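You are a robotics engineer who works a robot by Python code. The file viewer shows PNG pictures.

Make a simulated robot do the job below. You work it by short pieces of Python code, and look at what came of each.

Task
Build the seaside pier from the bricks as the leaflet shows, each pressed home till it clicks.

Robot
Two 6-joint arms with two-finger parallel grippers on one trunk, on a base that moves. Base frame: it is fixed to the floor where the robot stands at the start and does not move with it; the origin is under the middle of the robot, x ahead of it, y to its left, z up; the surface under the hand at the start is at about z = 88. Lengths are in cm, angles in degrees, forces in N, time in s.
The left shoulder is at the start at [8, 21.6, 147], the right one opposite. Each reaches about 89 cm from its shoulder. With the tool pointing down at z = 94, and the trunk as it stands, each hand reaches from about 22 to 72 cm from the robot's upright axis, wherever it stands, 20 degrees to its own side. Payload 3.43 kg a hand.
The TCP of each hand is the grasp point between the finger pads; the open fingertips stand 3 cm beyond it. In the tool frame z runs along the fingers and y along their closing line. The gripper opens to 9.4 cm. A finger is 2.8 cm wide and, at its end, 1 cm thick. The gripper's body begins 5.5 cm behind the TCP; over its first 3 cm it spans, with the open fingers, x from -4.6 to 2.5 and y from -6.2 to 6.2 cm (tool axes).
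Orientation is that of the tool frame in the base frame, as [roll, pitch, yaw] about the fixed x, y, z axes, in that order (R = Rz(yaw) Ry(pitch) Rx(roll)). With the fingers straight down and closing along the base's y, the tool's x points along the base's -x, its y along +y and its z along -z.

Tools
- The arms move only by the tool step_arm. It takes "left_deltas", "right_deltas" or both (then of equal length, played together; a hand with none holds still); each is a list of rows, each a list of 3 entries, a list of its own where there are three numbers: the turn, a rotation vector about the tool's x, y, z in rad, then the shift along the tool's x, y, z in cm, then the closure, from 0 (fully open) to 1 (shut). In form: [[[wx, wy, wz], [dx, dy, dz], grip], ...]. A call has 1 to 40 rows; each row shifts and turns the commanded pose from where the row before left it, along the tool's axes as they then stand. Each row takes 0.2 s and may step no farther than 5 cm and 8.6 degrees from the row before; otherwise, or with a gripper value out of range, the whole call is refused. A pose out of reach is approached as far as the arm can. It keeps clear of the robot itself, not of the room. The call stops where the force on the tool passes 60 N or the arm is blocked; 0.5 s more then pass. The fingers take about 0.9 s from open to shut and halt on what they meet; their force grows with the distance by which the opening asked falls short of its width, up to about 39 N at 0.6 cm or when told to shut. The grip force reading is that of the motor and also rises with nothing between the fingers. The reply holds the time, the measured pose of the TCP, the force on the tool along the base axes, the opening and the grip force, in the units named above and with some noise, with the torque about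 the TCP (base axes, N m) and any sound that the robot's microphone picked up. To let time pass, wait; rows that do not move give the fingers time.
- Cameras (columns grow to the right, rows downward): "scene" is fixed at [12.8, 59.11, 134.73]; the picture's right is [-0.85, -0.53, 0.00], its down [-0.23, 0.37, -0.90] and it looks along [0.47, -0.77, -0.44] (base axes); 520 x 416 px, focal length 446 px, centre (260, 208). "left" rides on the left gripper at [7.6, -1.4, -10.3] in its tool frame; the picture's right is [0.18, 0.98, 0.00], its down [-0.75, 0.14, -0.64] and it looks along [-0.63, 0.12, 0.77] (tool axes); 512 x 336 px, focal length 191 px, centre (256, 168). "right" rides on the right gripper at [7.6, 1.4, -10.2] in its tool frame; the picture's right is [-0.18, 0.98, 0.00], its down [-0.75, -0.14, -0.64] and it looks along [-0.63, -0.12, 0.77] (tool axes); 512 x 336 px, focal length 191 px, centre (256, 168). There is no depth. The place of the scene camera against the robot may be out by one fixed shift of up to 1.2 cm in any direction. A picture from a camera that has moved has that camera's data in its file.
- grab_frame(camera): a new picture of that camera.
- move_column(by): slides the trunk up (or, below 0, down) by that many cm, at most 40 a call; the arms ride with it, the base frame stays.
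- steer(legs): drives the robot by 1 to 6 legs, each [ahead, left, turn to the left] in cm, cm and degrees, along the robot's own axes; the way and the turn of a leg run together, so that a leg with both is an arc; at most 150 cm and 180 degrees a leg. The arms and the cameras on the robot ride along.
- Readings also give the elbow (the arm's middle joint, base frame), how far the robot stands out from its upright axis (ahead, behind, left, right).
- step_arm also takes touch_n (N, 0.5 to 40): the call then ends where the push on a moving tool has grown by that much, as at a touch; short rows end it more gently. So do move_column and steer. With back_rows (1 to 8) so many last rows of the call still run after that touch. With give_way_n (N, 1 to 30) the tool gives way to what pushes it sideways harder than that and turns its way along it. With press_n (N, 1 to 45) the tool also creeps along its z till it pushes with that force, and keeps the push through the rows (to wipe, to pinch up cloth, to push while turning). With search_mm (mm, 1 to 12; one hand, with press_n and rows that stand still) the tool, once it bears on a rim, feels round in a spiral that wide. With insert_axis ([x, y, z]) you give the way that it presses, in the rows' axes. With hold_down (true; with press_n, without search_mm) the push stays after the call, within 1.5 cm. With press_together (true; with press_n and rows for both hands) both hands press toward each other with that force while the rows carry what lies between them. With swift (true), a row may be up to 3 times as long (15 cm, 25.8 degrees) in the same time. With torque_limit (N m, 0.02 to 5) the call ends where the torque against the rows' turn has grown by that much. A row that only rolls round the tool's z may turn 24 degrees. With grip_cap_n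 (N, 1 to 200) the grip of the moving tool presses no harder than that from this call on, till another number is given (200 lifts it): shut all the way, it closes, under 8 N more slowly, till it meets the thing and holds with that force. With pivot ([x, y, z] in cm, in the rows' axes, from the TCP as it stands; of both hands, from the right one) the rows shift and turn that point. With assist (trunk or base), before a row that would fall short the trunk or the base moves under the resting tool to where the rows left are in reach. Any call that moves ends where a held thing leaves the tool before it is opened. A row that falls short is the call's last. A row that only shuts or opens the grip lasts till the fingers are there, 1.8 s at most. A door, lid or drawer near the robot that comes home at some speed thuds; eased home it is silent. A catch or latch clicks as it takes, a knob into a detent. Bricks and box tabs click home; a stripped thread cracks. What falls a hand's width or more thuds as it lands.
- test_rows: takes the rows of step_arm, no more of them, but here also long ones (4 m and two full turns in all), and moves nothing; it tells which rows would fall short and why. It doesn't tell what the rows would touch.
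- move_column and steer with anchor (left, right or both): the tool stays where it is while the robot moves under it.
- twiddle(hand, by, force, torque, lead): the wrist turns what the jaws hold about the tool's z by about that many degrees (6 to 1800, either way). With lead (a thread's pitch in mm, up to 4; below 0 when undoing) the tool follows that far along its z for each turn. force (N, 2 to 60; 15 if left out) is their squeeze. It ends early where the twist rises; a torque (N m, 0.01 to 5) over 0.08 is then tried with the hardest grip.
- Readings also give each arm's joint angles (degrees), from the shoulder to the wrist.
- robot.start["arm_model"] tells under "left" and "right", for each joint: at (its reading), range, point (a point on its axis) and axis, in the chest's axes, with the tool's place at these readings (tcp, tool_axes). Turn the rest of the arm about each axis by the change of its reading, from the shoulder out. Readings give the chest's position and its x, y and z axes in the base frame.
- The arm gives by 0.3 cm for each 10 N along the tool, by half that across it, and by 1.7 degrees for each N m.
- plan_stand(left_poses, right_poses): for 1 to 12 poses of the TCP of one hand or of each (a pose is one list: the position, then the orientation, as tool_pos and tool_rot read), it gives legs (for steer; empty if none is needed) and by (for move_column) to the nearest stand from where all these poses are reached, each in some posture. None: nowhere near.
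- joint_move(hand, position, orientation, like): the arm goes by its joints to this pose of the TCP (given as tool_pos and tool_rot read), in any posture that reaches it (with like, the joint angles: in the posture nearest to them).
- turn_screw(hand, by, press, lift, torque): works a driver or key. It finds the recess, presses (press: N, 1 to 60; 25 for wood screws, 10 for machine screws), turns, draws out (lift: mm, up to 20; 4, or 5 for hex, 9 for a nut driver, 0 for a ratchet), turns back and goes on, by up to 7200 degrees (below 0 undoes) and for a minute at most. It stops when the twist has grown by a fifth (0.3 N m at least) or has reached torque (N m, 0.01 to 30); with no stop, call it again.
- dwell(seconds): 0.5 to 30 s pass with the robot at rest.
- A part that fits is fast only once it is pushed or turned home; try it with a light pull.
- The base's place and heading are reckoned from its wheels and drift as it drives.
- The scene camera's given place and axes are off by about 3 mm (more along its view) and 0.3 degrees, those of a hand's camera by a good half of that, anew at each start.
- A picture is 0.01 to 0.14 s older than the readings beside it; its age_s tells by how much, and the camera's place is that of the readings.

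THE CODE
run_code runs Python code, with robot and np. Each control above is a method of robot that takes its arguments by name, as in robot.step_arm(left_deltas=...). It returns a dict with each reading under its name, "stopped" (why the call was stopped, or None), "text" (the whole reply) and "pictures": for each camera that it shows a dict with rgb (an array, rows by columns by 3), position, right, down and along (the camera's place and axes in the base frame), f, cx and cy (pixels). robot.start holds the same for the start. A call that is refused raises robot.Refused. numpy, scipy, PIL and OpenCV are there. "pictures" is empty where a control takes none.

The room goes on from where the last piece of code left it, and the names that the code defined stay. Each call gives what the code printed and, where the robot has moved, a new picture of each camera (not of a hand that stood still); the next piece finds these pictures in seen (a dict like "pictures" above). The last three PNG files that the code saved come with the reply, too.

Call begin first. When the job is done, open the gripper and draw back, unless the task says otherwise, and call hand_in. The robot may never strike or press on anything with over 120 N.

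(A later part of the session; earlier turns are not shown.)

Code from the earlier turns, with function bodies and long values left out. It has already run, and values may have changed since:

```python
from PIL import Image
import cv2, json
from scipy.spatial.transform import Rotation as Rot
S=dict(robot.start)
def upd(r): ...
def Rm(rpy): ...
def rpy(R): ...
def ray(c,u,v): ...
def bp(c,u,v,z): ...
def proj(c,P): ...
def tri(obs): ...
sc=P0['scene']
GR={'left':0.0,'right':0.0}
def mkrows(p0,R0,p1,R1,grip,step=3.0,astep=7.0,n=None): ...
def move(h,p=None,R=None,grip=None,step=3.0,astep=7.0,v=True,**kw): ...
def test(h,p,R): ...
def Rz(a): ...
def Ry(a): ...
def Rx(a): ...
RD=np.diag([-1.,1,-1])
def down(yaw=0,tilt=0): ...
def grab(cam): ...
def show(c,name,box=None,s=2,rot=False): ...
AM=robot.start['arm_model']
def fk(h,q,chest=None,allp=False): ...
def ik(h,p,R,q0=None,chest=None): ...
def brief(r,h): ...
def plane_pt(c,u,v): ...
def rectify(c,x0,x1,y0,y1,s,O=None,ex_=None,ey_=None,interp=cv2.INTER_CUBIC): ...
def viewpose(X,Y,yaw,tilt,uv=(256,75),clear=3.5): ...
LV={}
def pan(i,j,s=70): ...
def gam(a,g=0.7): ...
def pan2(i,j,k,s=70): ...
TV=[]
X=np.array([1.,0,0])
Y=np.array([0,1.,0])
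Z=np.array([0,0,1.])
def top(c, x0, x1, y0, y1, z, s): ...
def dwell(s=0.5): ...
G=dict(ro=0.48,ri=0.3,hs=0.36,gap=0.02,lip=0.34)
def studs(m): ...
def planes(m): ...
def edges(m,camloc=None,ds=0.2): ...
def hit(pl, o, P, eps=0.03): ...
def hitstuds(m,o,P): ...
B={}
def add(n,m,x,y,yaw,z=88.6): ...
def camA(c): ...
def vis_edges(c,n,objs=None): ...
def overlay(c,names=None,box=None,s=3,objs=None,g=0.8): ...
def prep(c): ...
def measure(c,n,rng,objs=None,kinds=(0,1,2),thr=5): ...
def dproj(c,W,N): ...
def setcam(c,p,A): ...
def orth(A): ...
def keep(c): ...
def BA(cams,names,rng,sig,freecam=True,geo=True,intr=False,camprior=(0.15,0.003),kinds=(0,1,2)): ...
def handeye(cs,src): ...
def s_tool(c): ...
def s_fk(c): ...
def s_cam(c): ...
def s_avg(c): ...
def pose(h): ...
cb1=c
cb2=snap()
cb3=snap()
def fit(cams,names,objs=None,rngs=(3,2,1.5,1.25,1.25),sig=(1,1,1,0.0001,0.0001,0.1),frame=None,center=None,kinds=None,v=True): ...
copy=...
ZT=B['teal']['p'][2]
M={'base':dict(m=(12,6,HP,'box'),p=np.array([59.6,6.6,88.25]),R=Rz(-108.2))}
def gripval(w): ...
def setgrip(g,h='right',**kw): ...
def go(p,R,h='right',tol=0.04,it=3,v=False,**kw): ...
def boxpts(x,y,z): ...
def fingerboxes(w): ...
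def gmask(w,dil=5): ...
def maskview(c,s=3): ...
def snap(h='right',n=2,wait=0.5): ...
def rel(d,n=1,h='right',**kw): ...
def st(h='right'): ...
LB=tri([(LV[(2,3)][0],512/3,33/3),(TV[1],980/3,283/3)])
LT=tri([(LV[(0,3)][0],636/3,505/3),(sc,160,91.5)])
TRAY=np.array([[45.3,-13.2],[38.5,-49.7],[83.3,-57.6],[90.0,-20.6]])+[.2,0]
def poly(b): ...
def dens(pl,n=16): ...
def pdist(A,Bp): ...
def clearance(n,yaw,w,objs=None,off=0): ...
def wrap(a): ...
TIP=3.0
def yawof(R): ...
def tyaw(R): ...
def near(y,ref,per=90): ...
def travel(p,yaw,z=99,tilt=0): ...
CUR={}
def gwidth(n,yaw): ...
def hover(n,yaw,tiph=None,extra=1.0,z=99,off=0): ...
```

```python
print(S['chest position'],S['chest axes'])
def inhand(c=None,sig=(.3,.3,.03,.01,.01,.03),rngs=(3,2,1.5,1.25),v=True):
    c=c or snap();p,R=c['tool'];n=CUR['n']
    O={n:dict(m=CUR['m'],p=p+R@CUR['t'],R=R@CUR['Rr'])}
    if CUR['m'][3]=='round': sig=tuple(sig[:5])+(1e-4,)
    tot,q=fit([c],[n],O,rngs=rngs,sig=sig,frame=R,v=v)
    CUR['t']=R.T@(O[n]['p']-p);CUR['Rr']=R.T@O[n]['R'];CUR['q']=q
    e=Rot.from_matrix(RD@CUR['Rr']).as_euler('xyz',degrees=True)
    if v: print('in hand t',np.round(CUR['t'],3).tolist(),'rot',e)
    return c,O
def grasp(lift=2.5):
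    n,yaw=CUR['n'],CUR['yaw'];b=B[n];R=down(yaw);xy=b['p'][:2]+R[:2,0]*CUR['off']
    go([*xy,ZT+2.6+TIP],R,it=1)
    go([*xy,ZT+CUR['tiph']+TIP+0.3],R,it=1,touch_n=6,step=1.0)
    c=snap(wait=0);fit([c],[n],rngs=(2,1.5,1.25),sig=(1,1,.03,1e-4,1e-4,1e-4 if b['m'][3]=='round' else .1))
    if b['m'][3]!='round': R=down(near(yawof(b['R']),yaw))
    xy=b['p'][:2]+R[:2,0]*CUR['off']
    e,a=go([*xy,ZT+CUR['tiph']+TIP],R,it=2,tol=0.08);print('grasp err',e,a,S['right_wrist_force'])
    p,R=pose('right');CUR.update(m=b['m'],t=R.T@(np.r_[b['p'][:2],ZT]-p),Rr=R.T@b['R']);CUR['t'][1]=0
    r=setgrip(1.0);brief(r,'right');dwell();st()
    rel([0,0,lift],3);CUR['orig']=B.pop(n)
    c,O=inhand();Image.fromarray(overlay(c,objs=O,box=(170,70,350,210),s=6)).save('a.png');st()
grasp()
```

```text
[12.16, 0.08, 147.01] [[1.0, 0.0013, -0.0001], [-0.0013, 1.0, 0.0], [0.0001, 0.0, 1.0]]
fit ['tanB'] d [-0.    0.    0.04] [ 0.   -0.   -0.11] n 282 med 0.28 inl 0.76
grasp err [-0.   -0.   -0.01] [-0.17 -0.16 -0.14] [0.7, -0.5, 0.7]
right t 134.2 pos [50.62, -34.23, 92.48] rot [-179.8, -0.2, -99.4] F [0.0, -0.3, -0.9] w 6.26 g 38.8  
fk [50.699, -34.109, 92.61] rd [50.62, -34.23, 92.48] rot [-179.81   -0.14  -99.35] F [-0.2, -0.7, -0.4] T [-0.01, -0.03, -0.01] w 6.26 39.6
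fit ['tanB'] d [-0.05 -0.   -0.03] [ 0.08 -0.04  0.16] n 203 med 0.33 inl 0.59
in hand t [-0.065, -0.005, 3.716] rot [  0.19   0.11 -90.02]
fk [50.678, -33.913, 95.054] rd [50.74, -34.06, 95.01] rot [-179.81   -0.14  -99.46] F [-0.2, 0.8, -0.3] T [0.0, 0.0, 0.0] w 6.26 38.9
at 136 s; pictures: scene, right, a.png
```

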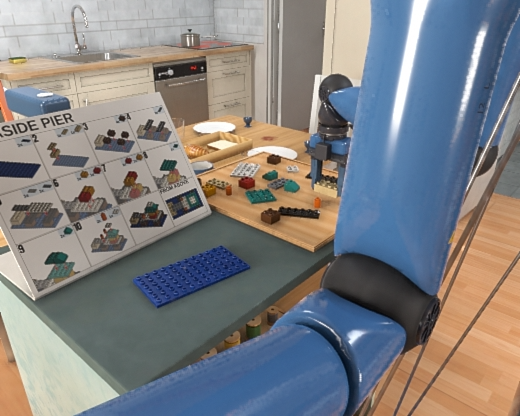

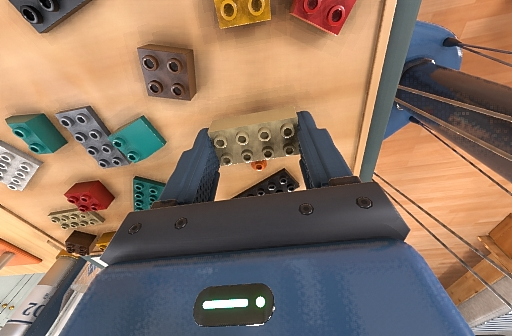

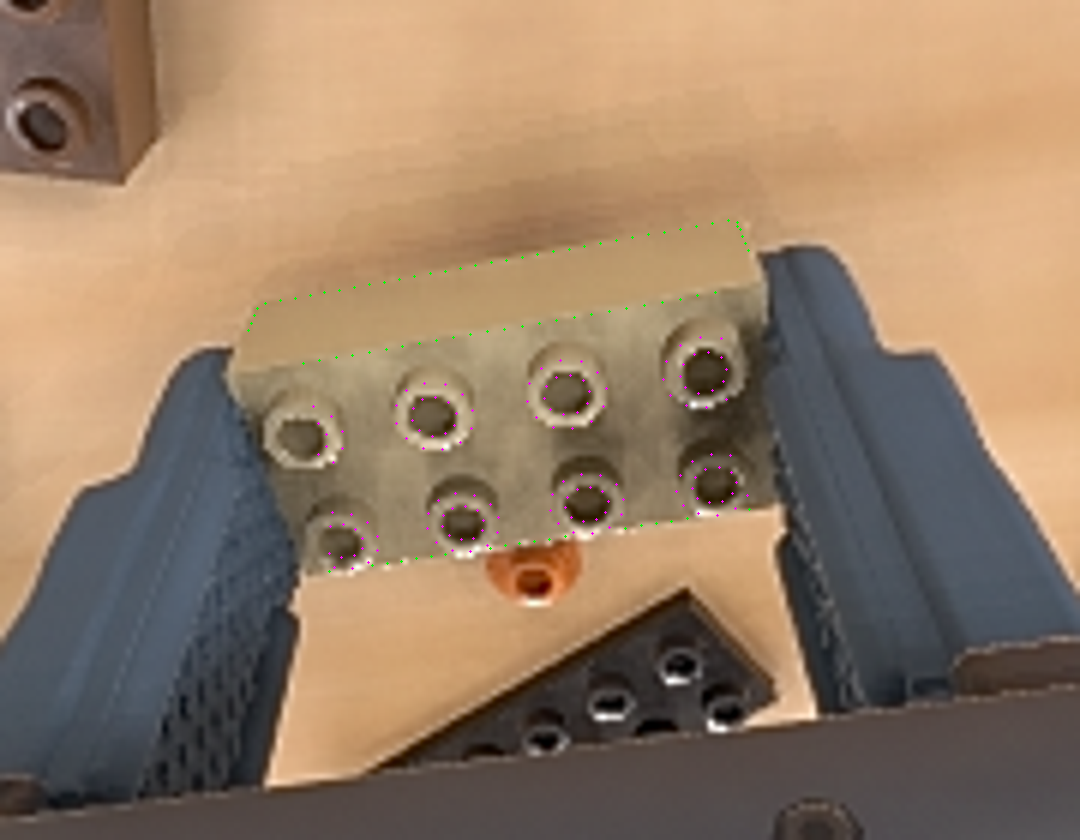

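```python
def target(c0,c1,r0,r1,z0,ang):
    b=M['base'];return b['p']+b['R']@np.array([((c0+c1+1)/2-6)*1.6,((r0+r1+1)/2-3)*1.6,z0]),b['R']@Rz(ang)
def toolfor(h,d=(0,0)):
    """tool pose that puts the held part h above its seat (d = offset along the model's axes)"""
    pt,Rt=target(*CUR['slot']);yaw=CUR['pyaw']
    if CUR['m'][3]=='round':
        R=down(yaw);Rb=R@CUR['Rr'];ax=np.cross(Rb[:,2],Z);R=Rot.from_rotvec(ax).as_matrix()@R
    else:
        ks=(0,) if CUR['m'][3]=='slope' else ((0,90,180,270) if CUR['m'][0]==CUR['m'][1] else (0,180))
        cand=[Rt@Rz(k)@CUR['Rr'].T for k in ks];R=min(cand,key=lambda R:abs(wrap(tyaw(R)-yaw)))
        assert abs(wrap(tyaw(R)-yaw))<20,tyaw(R)
    return pt+Z*h+M['base']['R']@np.r_[d,0]-R@CUR['t'],R
def look(v=True,rngs=(2,1.5,1.25),sigz=.05,hand=False):
    c=snap();p,R=c['tool']
    if hand: inhand(c,v=v)
    O=dict(M)
    if CUR.get('t') is not None: O['held']=dict(m=CUR['m'],p=p+R@CUR['t'],R=R@CUR['Rr'])
    fit([c],list(M),O,rngs=rngs,sig=(1,1,sigz,1e-4,1e-4,.1),center=p.copy(),v=v)
    return c,O
def resid():
    p,R=pose('right');pt,Rt=target(*CUR['slot']);Rb=M['base']['R'];e=Rb.T@(p+R@CUR['t']-pt)
    Rh=Rb.T@R@CUR['Rr'];a=near(yawof(Rh),0) if CUR['m'][3]!='round' else 0;tl=np.degrees(Rh[:2,2])
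    print('  off seat (u,v,h)',np.round(e,3).tolist(),'yaw %.2f'%a,'lean',tl);return e,a,tl
def align(h,d=(0,0),tol=0.045,it=5):
    for i in range(it):
        p,R=toolfor(h,d);r=move('right',p,R,v=False,touch_n=5) if h<1.2 else move('right',p,R,v=False)
        if r['stopped'] or 'reach' in r['text']: brief(r,'right');raise RuntimeError('align problem')
        c,O=look(v=(i==0));e,a,tl=resid()
        if np.linalg.norm(e[:2]-d)<tol and abs(a)<0.35 and abs(e[2]-h)<.12 and np.abs(tl).max()<.5: break
    Image.fromarray(overlay(c,objs=O,box=(100,0,420,210),s=4,g=.65)).save('a.png')
def bring(slot,pyaw,z=99,h=1.6,d=(0,0)):
    CUR.update(slot=slot,pyaw=pyaw);p,R=toolfor(h,d);travel(p,tyaw(R) if abs(tyaw(R)-pyaw)<90 else pyaw,z)
    c,O=look(rngs=(4,3,2,1.5,1.25),sigz=.2,hand=True);resid();Image.fromarray(overlay(c,objs=O,box=(100,0,420,210),s=4,g=.65)).save('b.png')
for b in M.values(): b['on']=True
bring((0,1,1,4,0.64,90),69.7)
align(0.65)
```

```text
fit ['tanB'] d [ 0.04  0.01 -0.04] [ 0.04  0.34 -0.08] n 222 med 0.32 inl 0.64
in hand t [-0.028, 0.001, 3.678] rot [ -0.15   0.07 -89.94]
fit ['base'] d [0.17 0.06 0.13] [-0.   -0.   -0.05] n 655 med 0.19 inl 0.94
  off seat (u,v,h) [0.029, -0.076, 1.822] yaw -0.09 lean [0.08 0.27]
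fit ['base'] d [-0.01  0.01 -0.02] [0.   0.   0.03] n 291 med 0.55 inl 0.21
  off seat (u,v,h) [0.208, -0.025, 0.451] yaw -0.10 lean [-0.08 -0.22]
  off seat (u,v,h) [-0.098, 0.12, 0.636] yaw 0.07 lean [-0.1   0.13]
  off seat (u,v,h) [0.022, -0.029, 0.724] yaw -0.00 lean [-0.1   0.14]
at 147 s; pictures: scene, right, b.png, a.png
```

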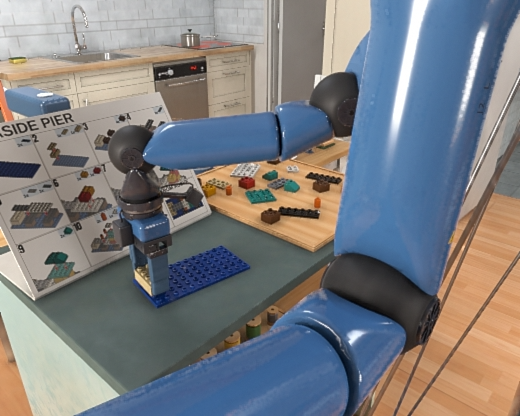

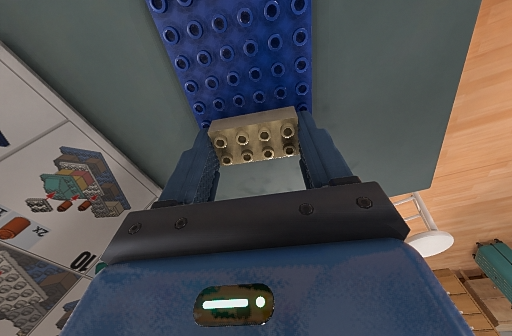

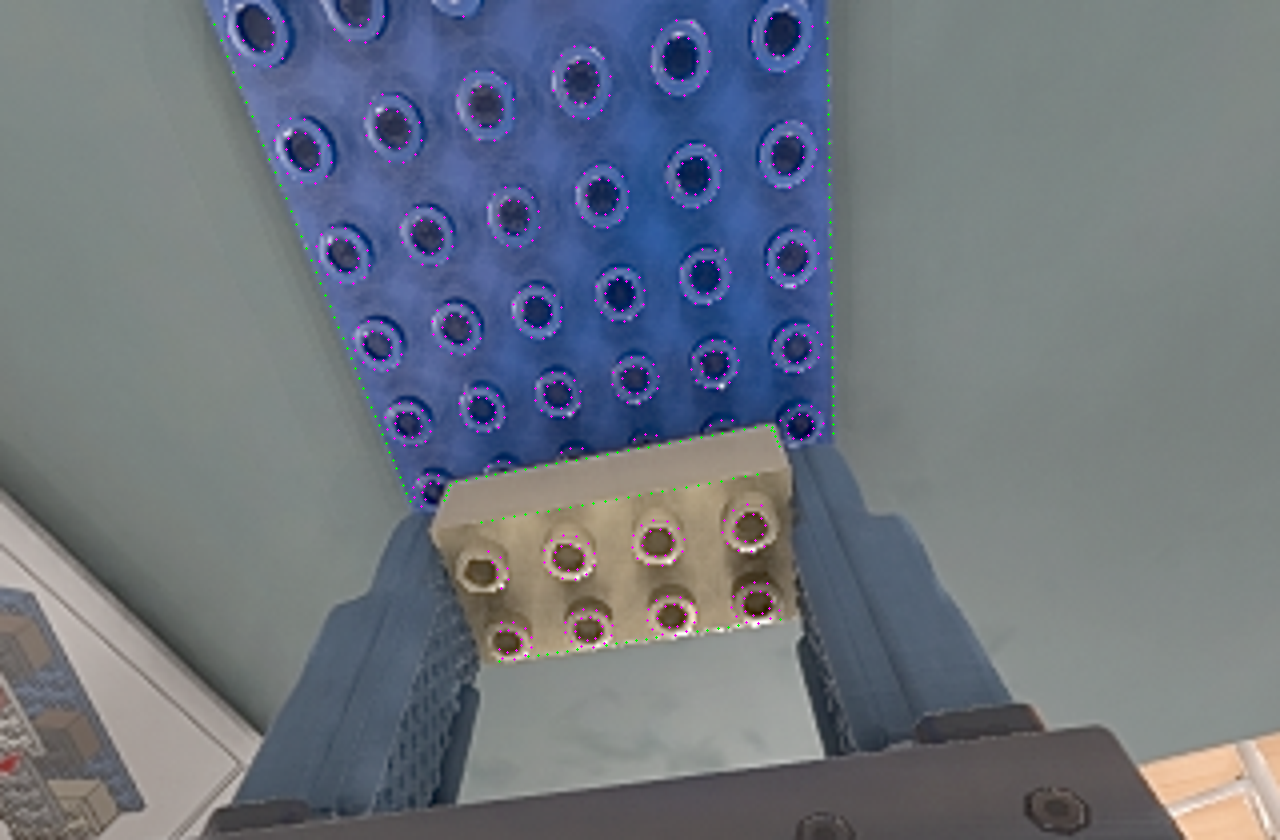

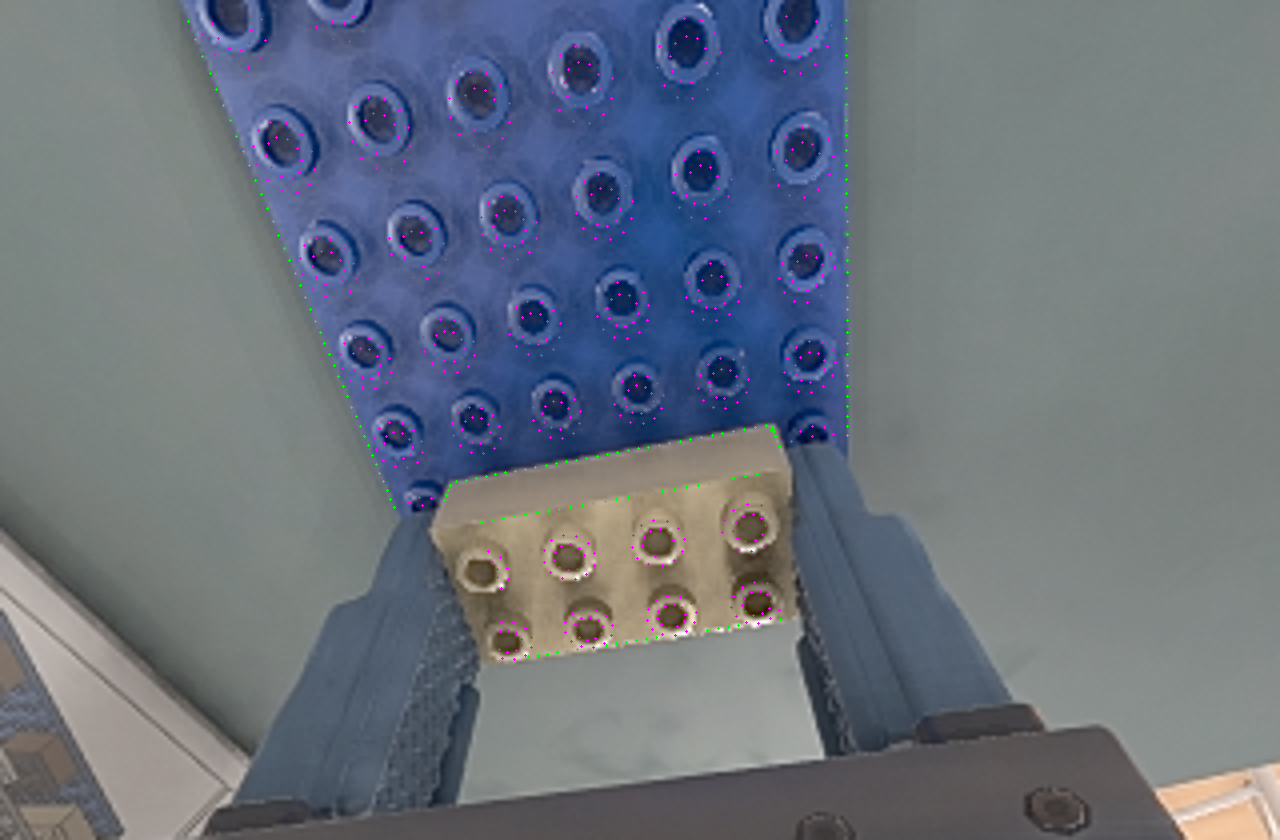

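```python
print(S['chest position'],S['chest axes'],S['trunk travel left (down, up)'])
CH=np.array([12.2,0.03,147.0]);CHA=Rz(-0.075);TR=[3.9]
def fk(h,q,chest=None,allp=False):
    m=AM[h];R=np.eye(3);t=np.zeros(3);ps=[]
    for i in range(7):
        a=np.array(m['axis'][i]);p=np.array(m['point'][i]);ps.append(R@p+t)
        if i==2: continue
        Ri=Rot.from_rotvec(a/np.linalg.norm(a)*np.radians(q[i]-m['at'][i])).as_matrix()
        t=t+R@(p-Ri@p);R=R@Ri
    c=CH+[0,0,3.9-S['trunk travel left (down, up)'][1]] if chest is None else np.array(chest);A=CHA
    P=c+A@(R@np.array(m['tcp'])+t);RR=A@R@np.array(m['tool_axes']).T
    if allp: return P,RR,[c+A@x for x in ps]
    return P,RR
def coarse(c,names,objs,span=0.5,step=0.05):
    im=prep(c)
    if 'gx' not in c: c['gx']=np.gradient(im,axis=1);c['gy']=np.gradient(im,axis=0)
    Ws=[];Ts=[];Ks=[]
    for n in names:
        b=objs[n];P,T,K=vis_edges(c,n,objs);Ws.append(P@b['R'].T+b['p']);Ts.append(T@b['R'].T);Ks.append(K)
    W=np.concatenate(Ws);T=np.concatenate(Ts);K=np.concatenate(Ks)
    if len(W)>900: i=np.random.RandomState(0).choice(len(W),900,False);W,T,K=W[i],T[i],K[i]
    uv=proj(c,W);t=proj(c,W+.01*T)-uv;t/=np.linalg.norm(t,axis=1)[:,None]+1e-9;N=np.stack([t[:,1],-t[:,0]],1)
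    sg=np.sign(((proj(c,W+.01*np.cross(T,Z))-uv)*N).sum(1))
    jx=(proj(c,W+.1*X)-uv)*10;jy=(proj(c,W+.1*Y)-uv)*10
    g=np.arange(-span,span+1e-6,step);D=np.array([(a,b) for a in g for b in g])
    q=(uv[None]+D[:,0,None,None]*jx+D[:,1,None,None]*jy-.5).astype(np.float32)
    gx=cv2.remap(c['gx'],q[...,0],q[...,1],cv2.INTER_LINEAR);gy=cv2.remap(c['gy'],q[...,0],q[...,1],cv2.INTER_LINEAR)
    d=gx*N[None,:,0,None]+gy*N[None,:,1,None];s=np.linalg.norm(d,axis=2)/1.732
    s=np.where(K==2,d.mean(2)*sg,s);s=np.clip(s,-20,20).mean(1);dd=D[s.argmax()]
    for n in names: objs[n]['p']=objs[n]['p']+np.r_[dd,0]
    return dd
def look(v=True,rngs=(2,1.5,1.25),sigz=.05,hand=False):
    c=snap();p,R=c['tool']
    if hand: inhand(c,v=v)
    O=dict(M)
    if CUR.get('t') is not None: O['held']=dict(m=CUR['m'],p=p+R@CUR['t'],R=R@CUR['Rr'])
    dd=coarse(c,list(M),O)
    tot,q=fit([c],list(M),O,rngs=(2,1.5,1.25,1.25),sig=(1,1,sigz,1e-4,1e-4,.1),center=p.copy(),v=False)
    print('model shift',dd+tot[:2],'dz %.2f'%tot[2],'inl %.2f'%q,'base',M['base']['p'],'%.2f'%yawof(M['base']['R']),end='')
    if q<0.45: Image.fromarray(overlay(c,objs=O,box=(100,0,420,210),s=4,g=.65)).save('a.png');raise RuntimeError('poor fit')
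    return c,O
c,O=look(sigz=.3);resid()
align(0.65)
```

```text
[12.18, -0.05, 146.89] [[1.0, 0.0013, -0.0002], [-0.0013, 1.0, -0.0001], [0.0002, 0.0001, 1.0]] [-80.1, 3.9]
model shift [-0.01 -0.21] dz 0.07 inl 0.87 base [59.53  6.46 88.15] -110.45  off seat (u,v,h) [-0.165, -0.011, 0.776] yaw -0.07 lean [-0.09  0.13]
model shift [-0.02 -0.1 ] dz -0.04 inl 0.88 base [59.51  6.36 88.12] -110.48  off seat (u,v,h) [-0.061, 0.016, 0.634] yaw -0.04 lean [ 0.21 -0.15]
model shift [0.02 0.08] dz -0.00 inl 0.88 base [59.53  6.44 88.11] -110.48  off seat (u,v,h) [-0.045, 0.014, 0.732] yaw -0.05 lean [-0.09  0.13]
model shift [0.   0.04] dz 0.03 inl 0.87 base [59.53  6.49 88.15] -110.48  off seat (u,v,h) [-0.01, 0.033, 0.523] yaw -0.05 lean [-0.09  0.13]
model shift [-0.02 -0.09] dz -0.03 inl 0.86 base [59.51  6.39 88.12] -110.50  off seat (u,v,h) [0.038, -0.013, 0.662] yaw -0.02 lean [ 0.21 -0.15]
at 152 s; pictures: scene, a.png
```

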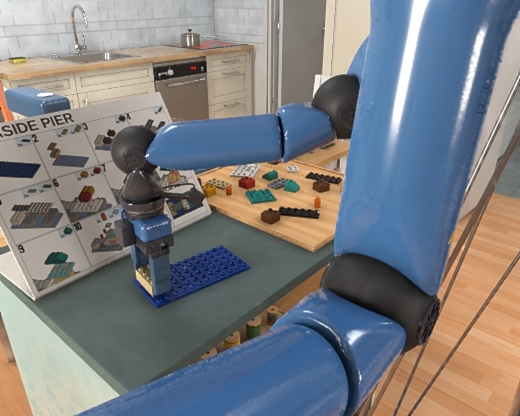

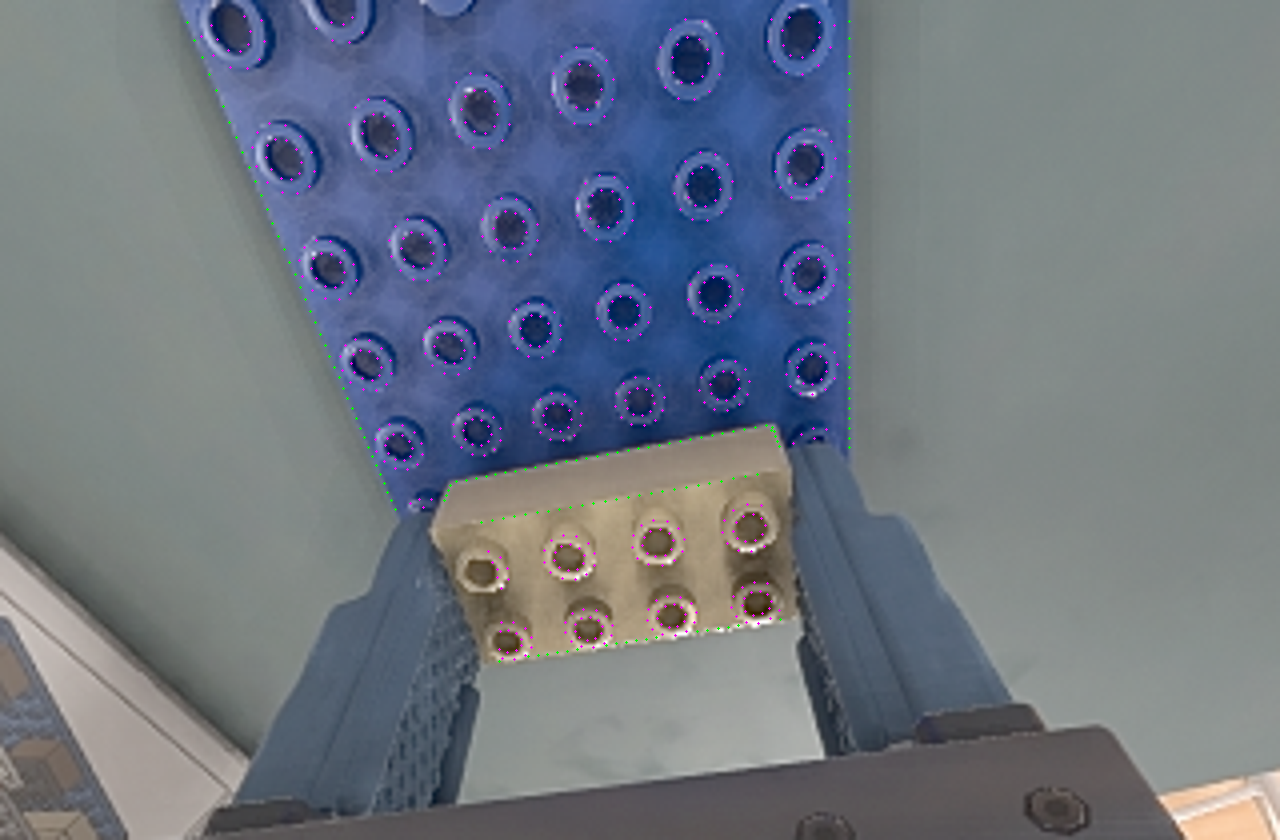

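```python
def extra(r): return ' | '.join(l for l in r['text'].split('\n') if not any(l.startswith(k) for k in('time','left_','right_','trunk travel','robot x','stands out','chest','left joints allow','right joints allow')))
r=rel([0,0,-0.8],8,touch_n=4);print(extra(r),S['right_wrist_force']);c,O=look();resid();st()
```

```text
stopped in row 7 (right hand): the force on the tool changed by as much as was asked; the commanded pose now lies on the row's line, as far along as the tool got [0.6, 0.2, 0.1]
model shift [0.01 0.01] dz 0.01 inl 0.86 base [59.52  6.4  88.13] -110.45  off seat (u,v,h) [0.092, 0.067, 0.24] yaw -0.07 lean [ 0.21 -0.15]
fk [62.32, 13.745, 92.685] rd [62.18, 13.86, 92.52] rot [-179.78    0.36 -110.58] F [-0.1, 0.5, 0.3] T [0.0, 0.02, -0.01] w 6.26 38.6
at 154 s; pictures: scene, right
```

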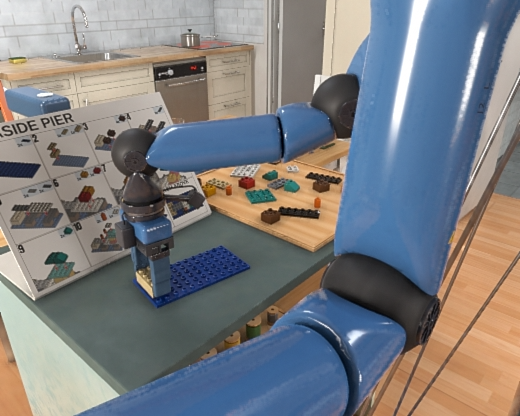

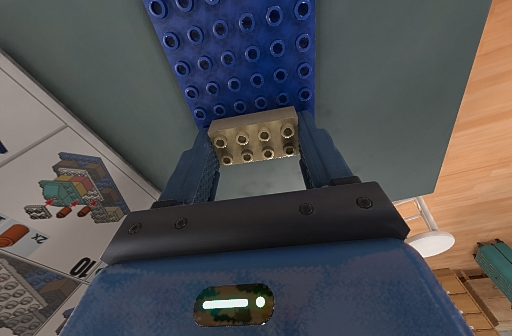

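```python
def press(N,rows=8,**kw):
    r=upd(robot.step_arm(right_deltas=[[[0,0,0],[0,0,0],float(GR['right'])]]*rows,press_n=N,**kw));print('press:',extra(r),'F',S['right_wrist_force'],'T',S['right_torque']);return r
r=press(25);c,O=look(hand=True);resid();st()
Image.fromarray(overlay(c,objs=O,box=(100,0,420,210),s=4,g=.65)).save('a.png')
```

```text
press:  F [-1.1, -3.6, 23.6] T [-0.18, 0.29, 0.01]
fit ['tanB'] d [ 0.03  0.   -0.04] [0.06 0.13 0.01] n 222 med 0.32 inl 0.65
in hand t [0.0, 0.003, 3.641] rot [ -0.28   0.01 -89.95]
model shift [0.24 0.2 ] dz -0.05 inl 0.84 base [59.77  6.59 88.08] -110.37  off seat (u,v,h) [0.117, 0.064, 0.271] yaw -0.06 lean [ 0.08 -0.21]
fk [62.56, 13.945, 92.632] rd [62.19, 13.88, 92.51] rot [-179.78    0.36 -110.48] F [-1.5, -2.8, 23.2] T [-0.18, 0.27, 0.0] w 6.26 38.3
at 157 s; pictures: scene, a.png
```

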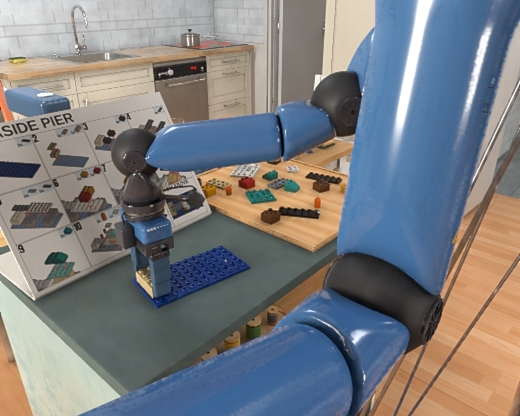

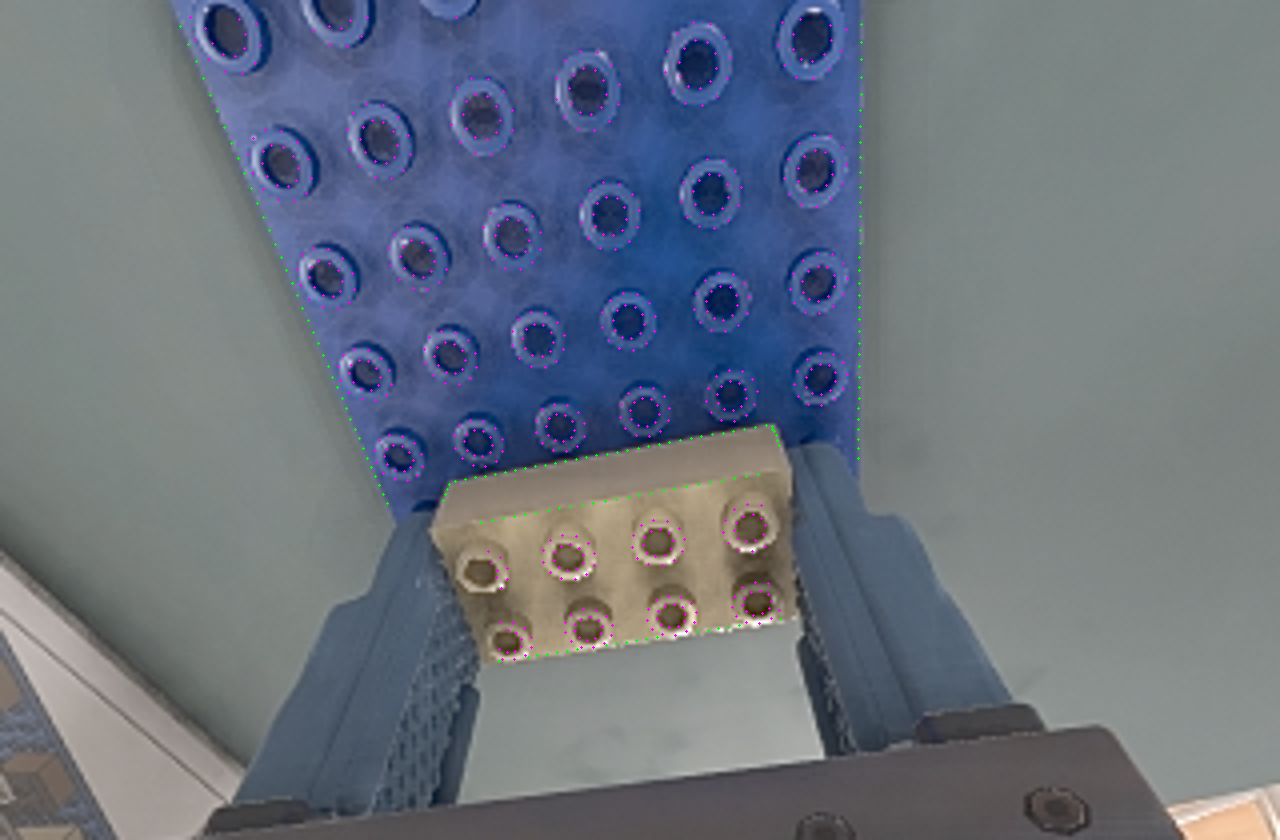

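```python
CUR['t']=np.array([-0.06,0,3.74])
r=press(40);c,O=look();resid();st()
```

```text
press:  F [-4.1, -7.2, 39.6] T [-0.32, 0.45, 0.02]
model shift [0.11 0.02] dz -0.15 inl 0.86 base [59.87  6.62 87.93] -110.51  off seat (u,v,h) [0.045, 0.071, 0.141] yaw -0.03 lean [-0.05 -0.03]
fk [62.694, 13.978, 92.446] rd [62.21, 13.91, 92.51] rot [-179.97    0.23 -110.59] F [-3.8, -7.2, 39.4] T [-0.33, 0.42, -0.02] w 6.26 38.6
at 159 s; pictures: scene
```

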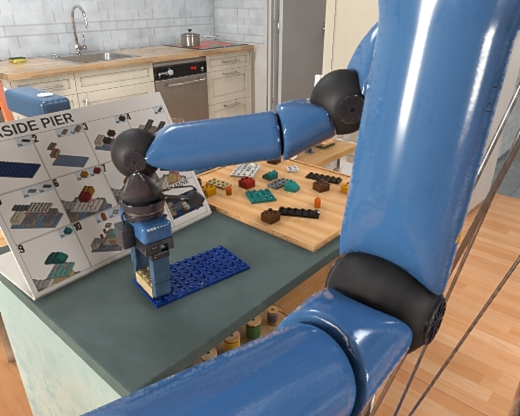

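```python
print(r['text']);print(list(S.keys()))
r=press(3,rows=10);print(r['text']);c,O=look();resid();st()
show(grab('scene'),'a.png',(120,250,200,320),12)
```

```text
time: 158.5
left_tool_pos: [25.55, 56.96, 96.26]
left_tool_rot: [-180.0, 0.2, -100.4]
left_wrist_force: [0.6, -0.4, -0.5]
left_mean force: [-0.03, 0.01, 0.02]
left_torque: [-0.02, 0.01, 0.01]
left_width: 9.42
left_grip_force: 0.0
left_joint angles: [80.5, 1.4, 0.0, 105.7, -0.2, -107.1, -0.9]
left_elbow: [20.93, 26.03, 111.05]
right_tool_pos: [62.2, 13.9, 92.51]
right_tool_rot: [-179.8, 0.3, -110.4]
right_wrist_force: [-4.1, -7.2, 39.6]
right_mean force: [-3.62, -6.56, 37.99]
right_torque: [-0.32, 0.45, 0.02]
right_width: 6.26
right_grip_force: 38.6
right_joint angles: [-39.9, 35.7, 0.0, 48.7, 0.0, -84.2, -29.6]
right_elbow: [38.31, -5.95, 119.73]
right joints allow a turn about the tool's z of: [200.0, -140.0]
trunk travel left (down, up): [-80.1, 3.9]
robot x, y, heading: [12.36, -0.19, -0.1]
stands out: [55.5, 37.0, 61.8, 31.7]
chest position: [11.5, -0.13, 147.08]
chest axes: [[1.0, 0.0013, 0.004], [-0.0013, 1.0, 0.0019], [-0.004, -0.0019, 1.0]]
['stopped', 'text', 'time', 'left_tool_pos', 'left_tool_rot', 'left_wrist_force', 'left_torque', 'left_width', 'left_grip_force', 'left_joint angles', 'left_elbow', 'right_tool_pos', 'right_tool_rot', 'right_wrist_force', 'right_torque', 'right_width', 'right_grip_force', 'right_joint angles', 'right_elbow', 'trunk travel left (down, up)', 'robot x, y, heading', 'stands out', 'chest position', 'chest axes', 'pictures', 'arm_model', "left joints allow a turn about the tool's z of", 'left hand out of reach, approached as far as the arm can', "right joints allow a turn about the tool's z of", 'taken', 'left_mean force', 'right_mean force', 'stopped in row 10 (right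 hand)', 'stopped in row 7 (right hand)']
press:  F [0.0, 0.8, 3.3] T [-0.03, 0.01, -0.01]
time: 161.2
left_tool_pos: [25.84, 57.08, 96.22]
left_tool_rot: [179.8, 0.1, -100.3]
left_wrist_force: [0.1, 0.0, 1.0]
left_mean force: [0.01, 0.08, 0.16]
left_torque: [0.01, 0.03, 0.0]
left_width: 9.42
left_grip_force: 0.0
left_joint angles: [80.5, 1.4, 0.0, 105.8, -0.2, -107.2, -0.9]
left_elbow: [20.93, 26.03, 111.05]
right_tool_pos: [62.15, 13.88, 92.51]
right_tool_rot: [-179.7, 0.4, -110.4]
right_wrist_force: [0.0, 0.8, 3.3]
right_mean force: [-0.11, -0.93, 6.98]
right_torque: [-0.03, 0.01, -0.01]
right_width: 6.26
right_grip_force: 39.3
right_joint angles: [-40.1, 34.3, 0.0, 51.6, 0.0, -85.4, -29.5]
right_elbow: [38.06, -6.56, 119.11]
right joints allow a turn about the tool's z of: [200.0, -140.0]
trunk travel left (down, up): [-80.1, 3.9]
robot x, y, heading: [12.36, -0.19, -0.1]
stands out: [55.5, 37.0, 62.0, 31.4]
chest position: [12.12, 0.11, 146.87]
chest axes: [[1.0, 0.0013, 0.0001], [-0.0013, 1.0, 0.0], [-0.0001, 0.0, 1.0]]
model shift [-0.28 -0.06] dz 0.19 inl 0.83 base [59.61  6.56 88.12] -110.34  off seat (u,v,h) [0.108, 0.016, 0.231] yaw -0.09 lean [ 0.17 -0.26]
fk [62.323, 13.873, 92.727] rd [62.15, 13.88, 92.51] rot [-179.73    0.44 -110.48] F [-0.2, -0.5, 3.4] T [-0.04, 0.03, 0.02] w 6.26 39.2
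at 162 s; pictures: scene, left, a.png
```

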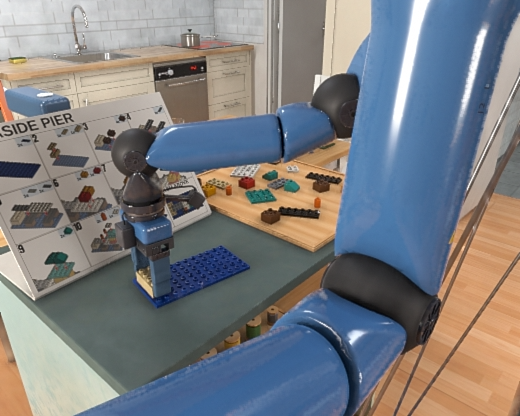

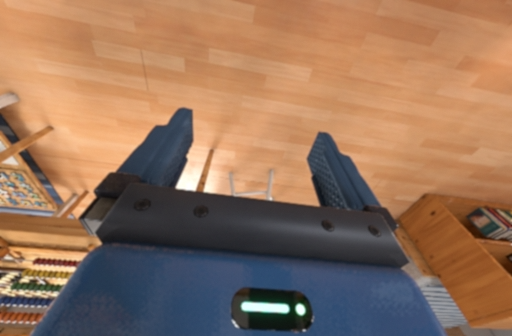

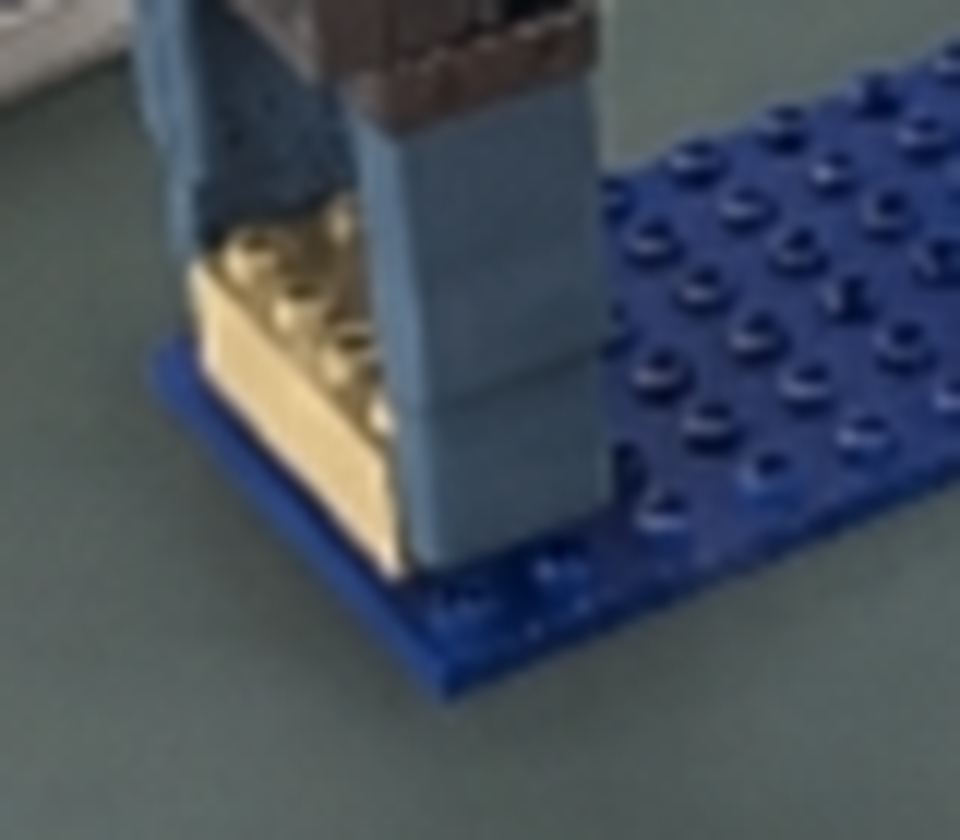

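```python
r=press(30,rows=5,search_mm=2);c,O=look();resid();st()
```

```text
press: the right tool went since the first touch: [-0.17, 0.25, 0.0] F [-2.7, -1.4, 8.4] T [0.01, 0.02, 0.05]
model shift [-0.11  0.01] dz -0.03 inl 0.41 base [59.68  6.5  88.08] -108.99Traceback (most recent call last):
  File "code38", line 2, in <module>
    r=press(30,rows=5,search_mm=2);c,O=look();resid();st()
                                       ~~~~^^
  File "code33", line 41, in look
    if q<0.45: Image.fromarray(overlay(c,objs=O,box=(100,0,420,210),s=4,g=.65)).save('a.png');raise RuntimeError('poor fit')
                                                                                              ^^^^^^^^^^^^^^^^^^^^^^^^^^^^^^
RuntimeError: poor fit
at 179 s; pictures: scene, a.png
```

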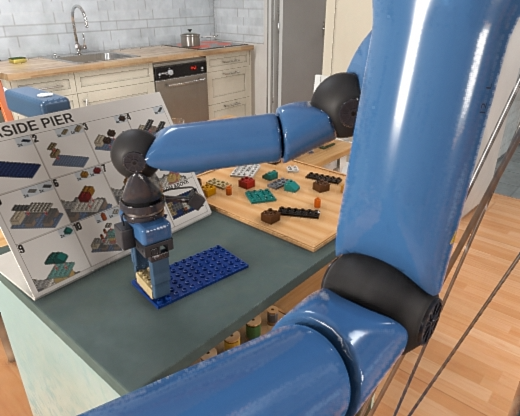

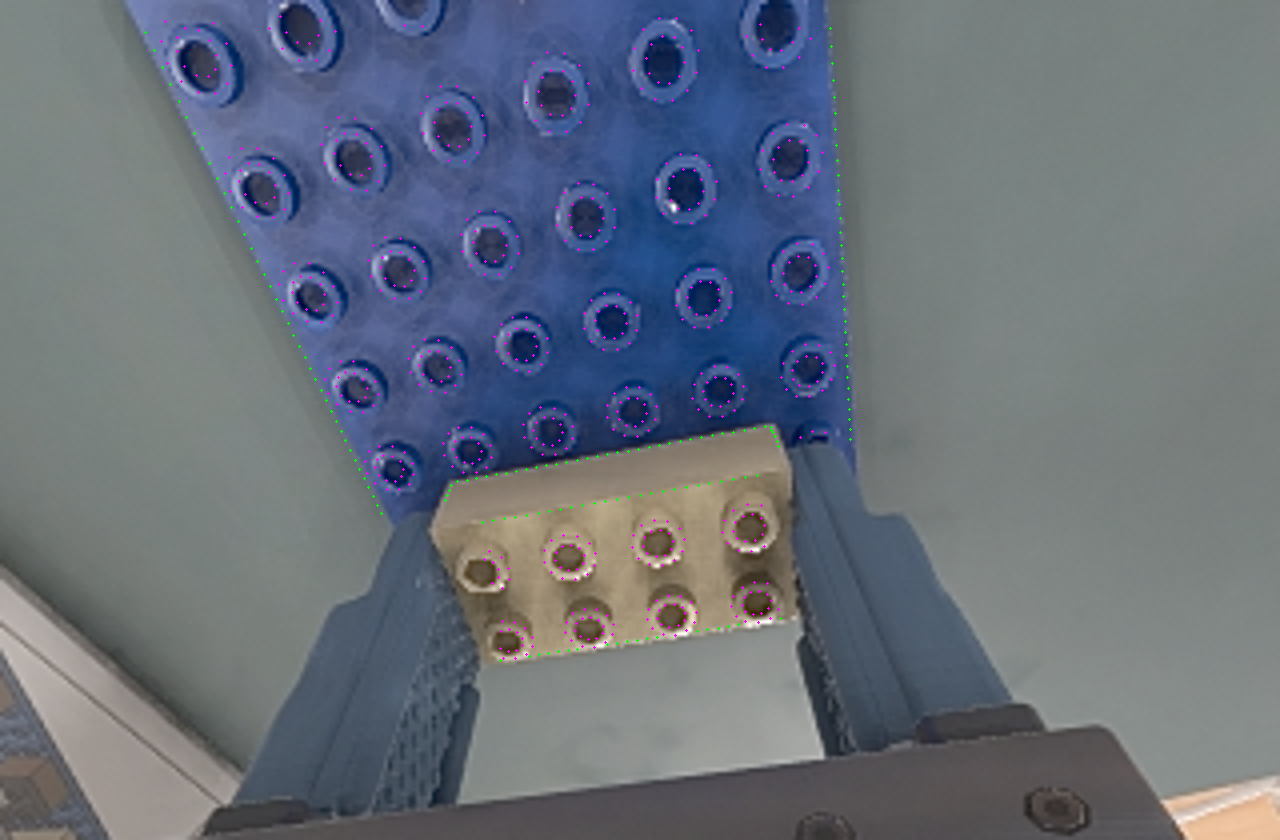

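```python
rel([0,0,1.2],4)
_edges=edges
def edges(m,camloc=None,ds=0.2):
    key=(m,None if m[3]!='round' else tuple(np.round(camloc,1)),tuple(np.round(list(G.values()),3)))
    if key in ECACHE: return ECACHE[key]
    P,T,K=_edges(m,camloc,0.12);s=K==0;P,T,K=list(P[s]),list(T[s]),list(K[s])
    for x,y in studs(m):
        for r_,n,k in((G['ri'],16,2),(G['ro'],20,1)):
            for t in np.arange(n)*2*np.pi/n: P.append([x+r_*np.cos(t),y+r_*np.sin(t),m[2]+G['hs']]);T.append([-np.sin(t),np.cos(t),0]);K.append(k)
    ECACHE[key]=(np.array(P),np.array(T),np.array(K));return ECACHE[key]
ECACHE={}
def look(v=True,rngs=(2,1.5,1.25),sigz=.15,hand=False,n=2):
    c=snap(n=n);p,R=c['tool']
    if hand: inhand(c,v=v)
    O=dict(M)
    if CUR.get('t') is not None: O['held']=dict(m=CUR['m'],p=p+R@CUR['t'],R=R@CUR['Rr'])
    start={k:(b['p'].copy(),b['R'].copy()) for k,b in M.items()};best=None;cen=np.r_[p[:2],M['base']['p'][2]]
    for da in(0,1.5,-1.5,3,-3,5,-5):
        for k,b in M.items(): b['p']=Rz(da)@(start[k][0]-cen)+cen;b['R']=Rz(da)@start[k][1]
        dd=coarse(c,list(M),O)
        tot,q=fit([c],list(M),O,rngs=(2,1.5,1.25,1.25),sig=(1,1,sigz,1e-4,1e-4,.1),center=cen,v=False)
        if best is None or q>best[0]: best=(q,{k:(b['p'].copy(),b['R'].copy()) for k,b in M.items()})
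        if q>0.62: break
    q=best[0]
    for k,b in M.items(): b['p'],b['R']=best[1][k]
    print('inl %.2f'%q,'base',M['base']['p'],'%.2f'%yawof(M['base']['R']),end='')
    if q<0.45: Image.fromarray(overlay(c,objs=O,box=(100,0,420,210),s=4,g=.65)).save('a.png');raise RuntimeError('poor fit')
    return c,O
c,O=look(n=4);resid()
p,R=c['tool']
for kinds in((2,),(1,),(0,),(0,1,2)):
    O2={'h':dict(m=CUR['m'],p=p+R@CUR['t'],R=R@CUR['Rr'])}
    fit([c],['h'],O2,rngs=(1.5,1.25,1.25,1.25,1.25),sig=(1,1,1,.003,.003,.05),frame=R,kinds=kinds,v=False);t_=R.T@(O2['h']['p']-p)
    O3=copy.deepcopy(O);fit([c],['base'],O3,rngs=(1.5,1.25,1.25,1.25,1.25),sig=(1,1,1,.01,.01,.05),center=np.r_[p[:2],88.7],kinds=kinds,v=False)
    b=O3['base'];print(kinds,np.round(t_,3).tolist(),'rel',np.round(b['R'].T@(O2['h']['p']-b['p'])-[-8,0,.64],3).tolist(),rpy(b['R']))
```

```text
inl 0.89 base [59.77  6.6  88.15] -107.67  off seat (u,v,h) [0.121, 0.075, 1.054] yaw -2.76 lean [-0.02 -0.16]
(2,) [0.067, 0.017, 3.498] rel [0.248, 0.062, 1.295] [  -0.07   -0.04 -107.58]
(1,) [0.067, 0.018, 3.494] rel [0.251, 0.044, 1.304] [  -0.14    0.04 -107.68]
(0,) [0.125, 0.034, 3.389] rel [0.307, 0.029, 1.397] [  -0.     -0.07 -107.65]
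(0, 1, 2) [0.1, 0.025, 3.441] rel [0.284, 0.044, 1.359] [  -0.     -0.08 -107.64]
at 181 s; pictures: scene, right
```

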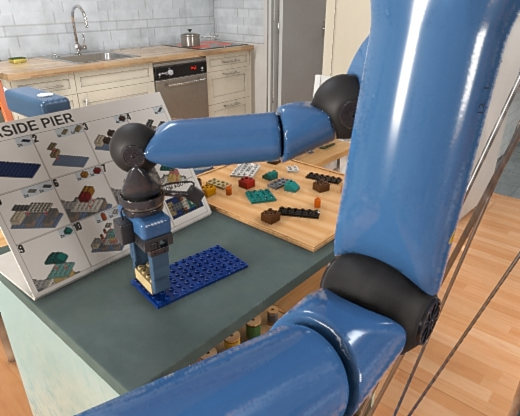

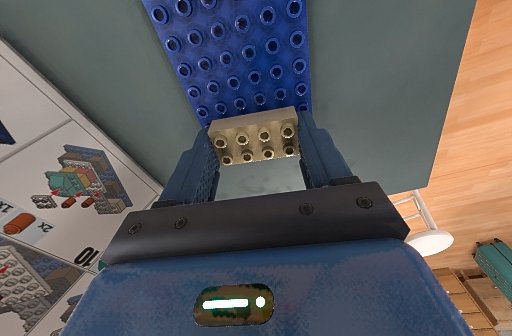

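```python
def inhand(c=None,sig=(1,1,1,.004,.01,.03),rngs=(3,2,1.5,1.25,1.25,1.25,1.25),v=True):
    c=c or snap(n=4);p,R=c['tool'];n=CUR['n']
    O={n:dict(m=CUR['m'],p=p+R@CUR['t'],R=R@CUR['Rr'])}
    if CUR['m'][3]=='round': sig=tuple(sig[:5])+(1e-4,)
    tot,q=fit([c],[n],O,rngs=rngs,sig=sig,frame=R,v=False)
    CUR['t']=R.T@(O[n]['p']-p);CUR['Rr']=R.T@O[n]['R'];CUR['q']=q
    e=Rot.from_matrix(RD@CUR['Rr']).as_euler('xyz',degrees=True)
    if v: print('in hand t',np.round(CUR['t'],3).tolist(),'rot',e,'inl %.2f'%q)
    return c,O
def align(h,d=(0,0),tol=0.04,it=6):
    for i in range(it):
        p,R=toolfor(h,d);p0,R0=pose('right')
        rv=Rot.from_matrix(R@R0.T).as_rotvec()
        if i>0 or np.degrees(np.linalg.norm(rv))<.4:
            rv[:2]*=np.degrees(np.abs(rv[:2]))>.4;rv[2]*=np.degrees(abs(rv[2]))>.15
            R2=Rot.from_rotvec(rv).as_matrix()@R0;p=p+R@CUR['t']-R2@CUR['t'];R=R2
            if abs(p[2]-p0[2])<.1: p[2]=p0[2]
        r=move('right',p,R,v=False,touch_n=5) if h<1.2 else move('right',p,R,v=False)
        if r['stopped'] or 'reach' in r['text']: brief(r,'right');raise RuntimeError('align problem')
        c,O=look();e,a,tl=resid()
        if np.linalg.norm(e[:2]-d)<tol and abs(a)<0.3 and abs(e[2]-h)<.13 and np.abs(tl).max()<.5: break
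    Image.fromarray(overlay(c,objs=O,box=(140,20,380,190),s=5,g=.65)).save('a.png')
CUR['t']=np.array([0.07,0.018,3.49]);inhand(c);CUR['pyaw']=72.3
align(0.95);align(0.6)
r=rel([0,0,-0.7],10,touch_n=3);print(extra(r),S['right_wrist_force']);c,O=look();resid();st()
```

```text
in hand t [0.097, 0.026, 3.434] rot [  0.01   0.03 -90.01] inl 0.86
inl 0.88 base [59.78  6.6  88.17] -107.69  off seat (u,v,h) [-0.107, 0.046, 0.927] yaw 0.01 lean [ 0.28 -0.15]
inl 0.89 base [59.81  6.65 88.18] -107.66  off seat (u,v,h) [0.009, 0.001, 0.95] yaw -0.03 lean [ 0.36 -0.2 ]
inl 0.89 base [59.86  6.62 88.22] -107.76  off seat (u,v,h) [0.077, -0.057, 0.63] yaw -0.03 lean [-0.01  0.15]
inl 0.88 base [59.81  6.58 88.14] -107.68  off seat (u,v,h) [-0.017, 0.019, 0.563] yaw -0.02 lean [-0.09  0.2 ]
stopped in row 4 (right hand): the force on the tool changed by as much as was asked; the commanded pose now lies on the row's line, as far along as the tool got [-0.7, 0.5, 1.5]
inl 0.87 base [59.74  6.65 88.12] -107.63  off seat (u,v,h) [0.041, -0.005, 0.431] yaw -0.07 lean [-0.1  0.2]
fk [62.21, 14.328, 92.622] rd [62.11, 14.33, 92.43] rot [ 179.83   -0.11 -107.69] F [0.5, 0.0, 1.0] T [0.01, -0.01, -0.01] w 6.26 39.4
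at 187 s; pictures: scene, right, a.png
```

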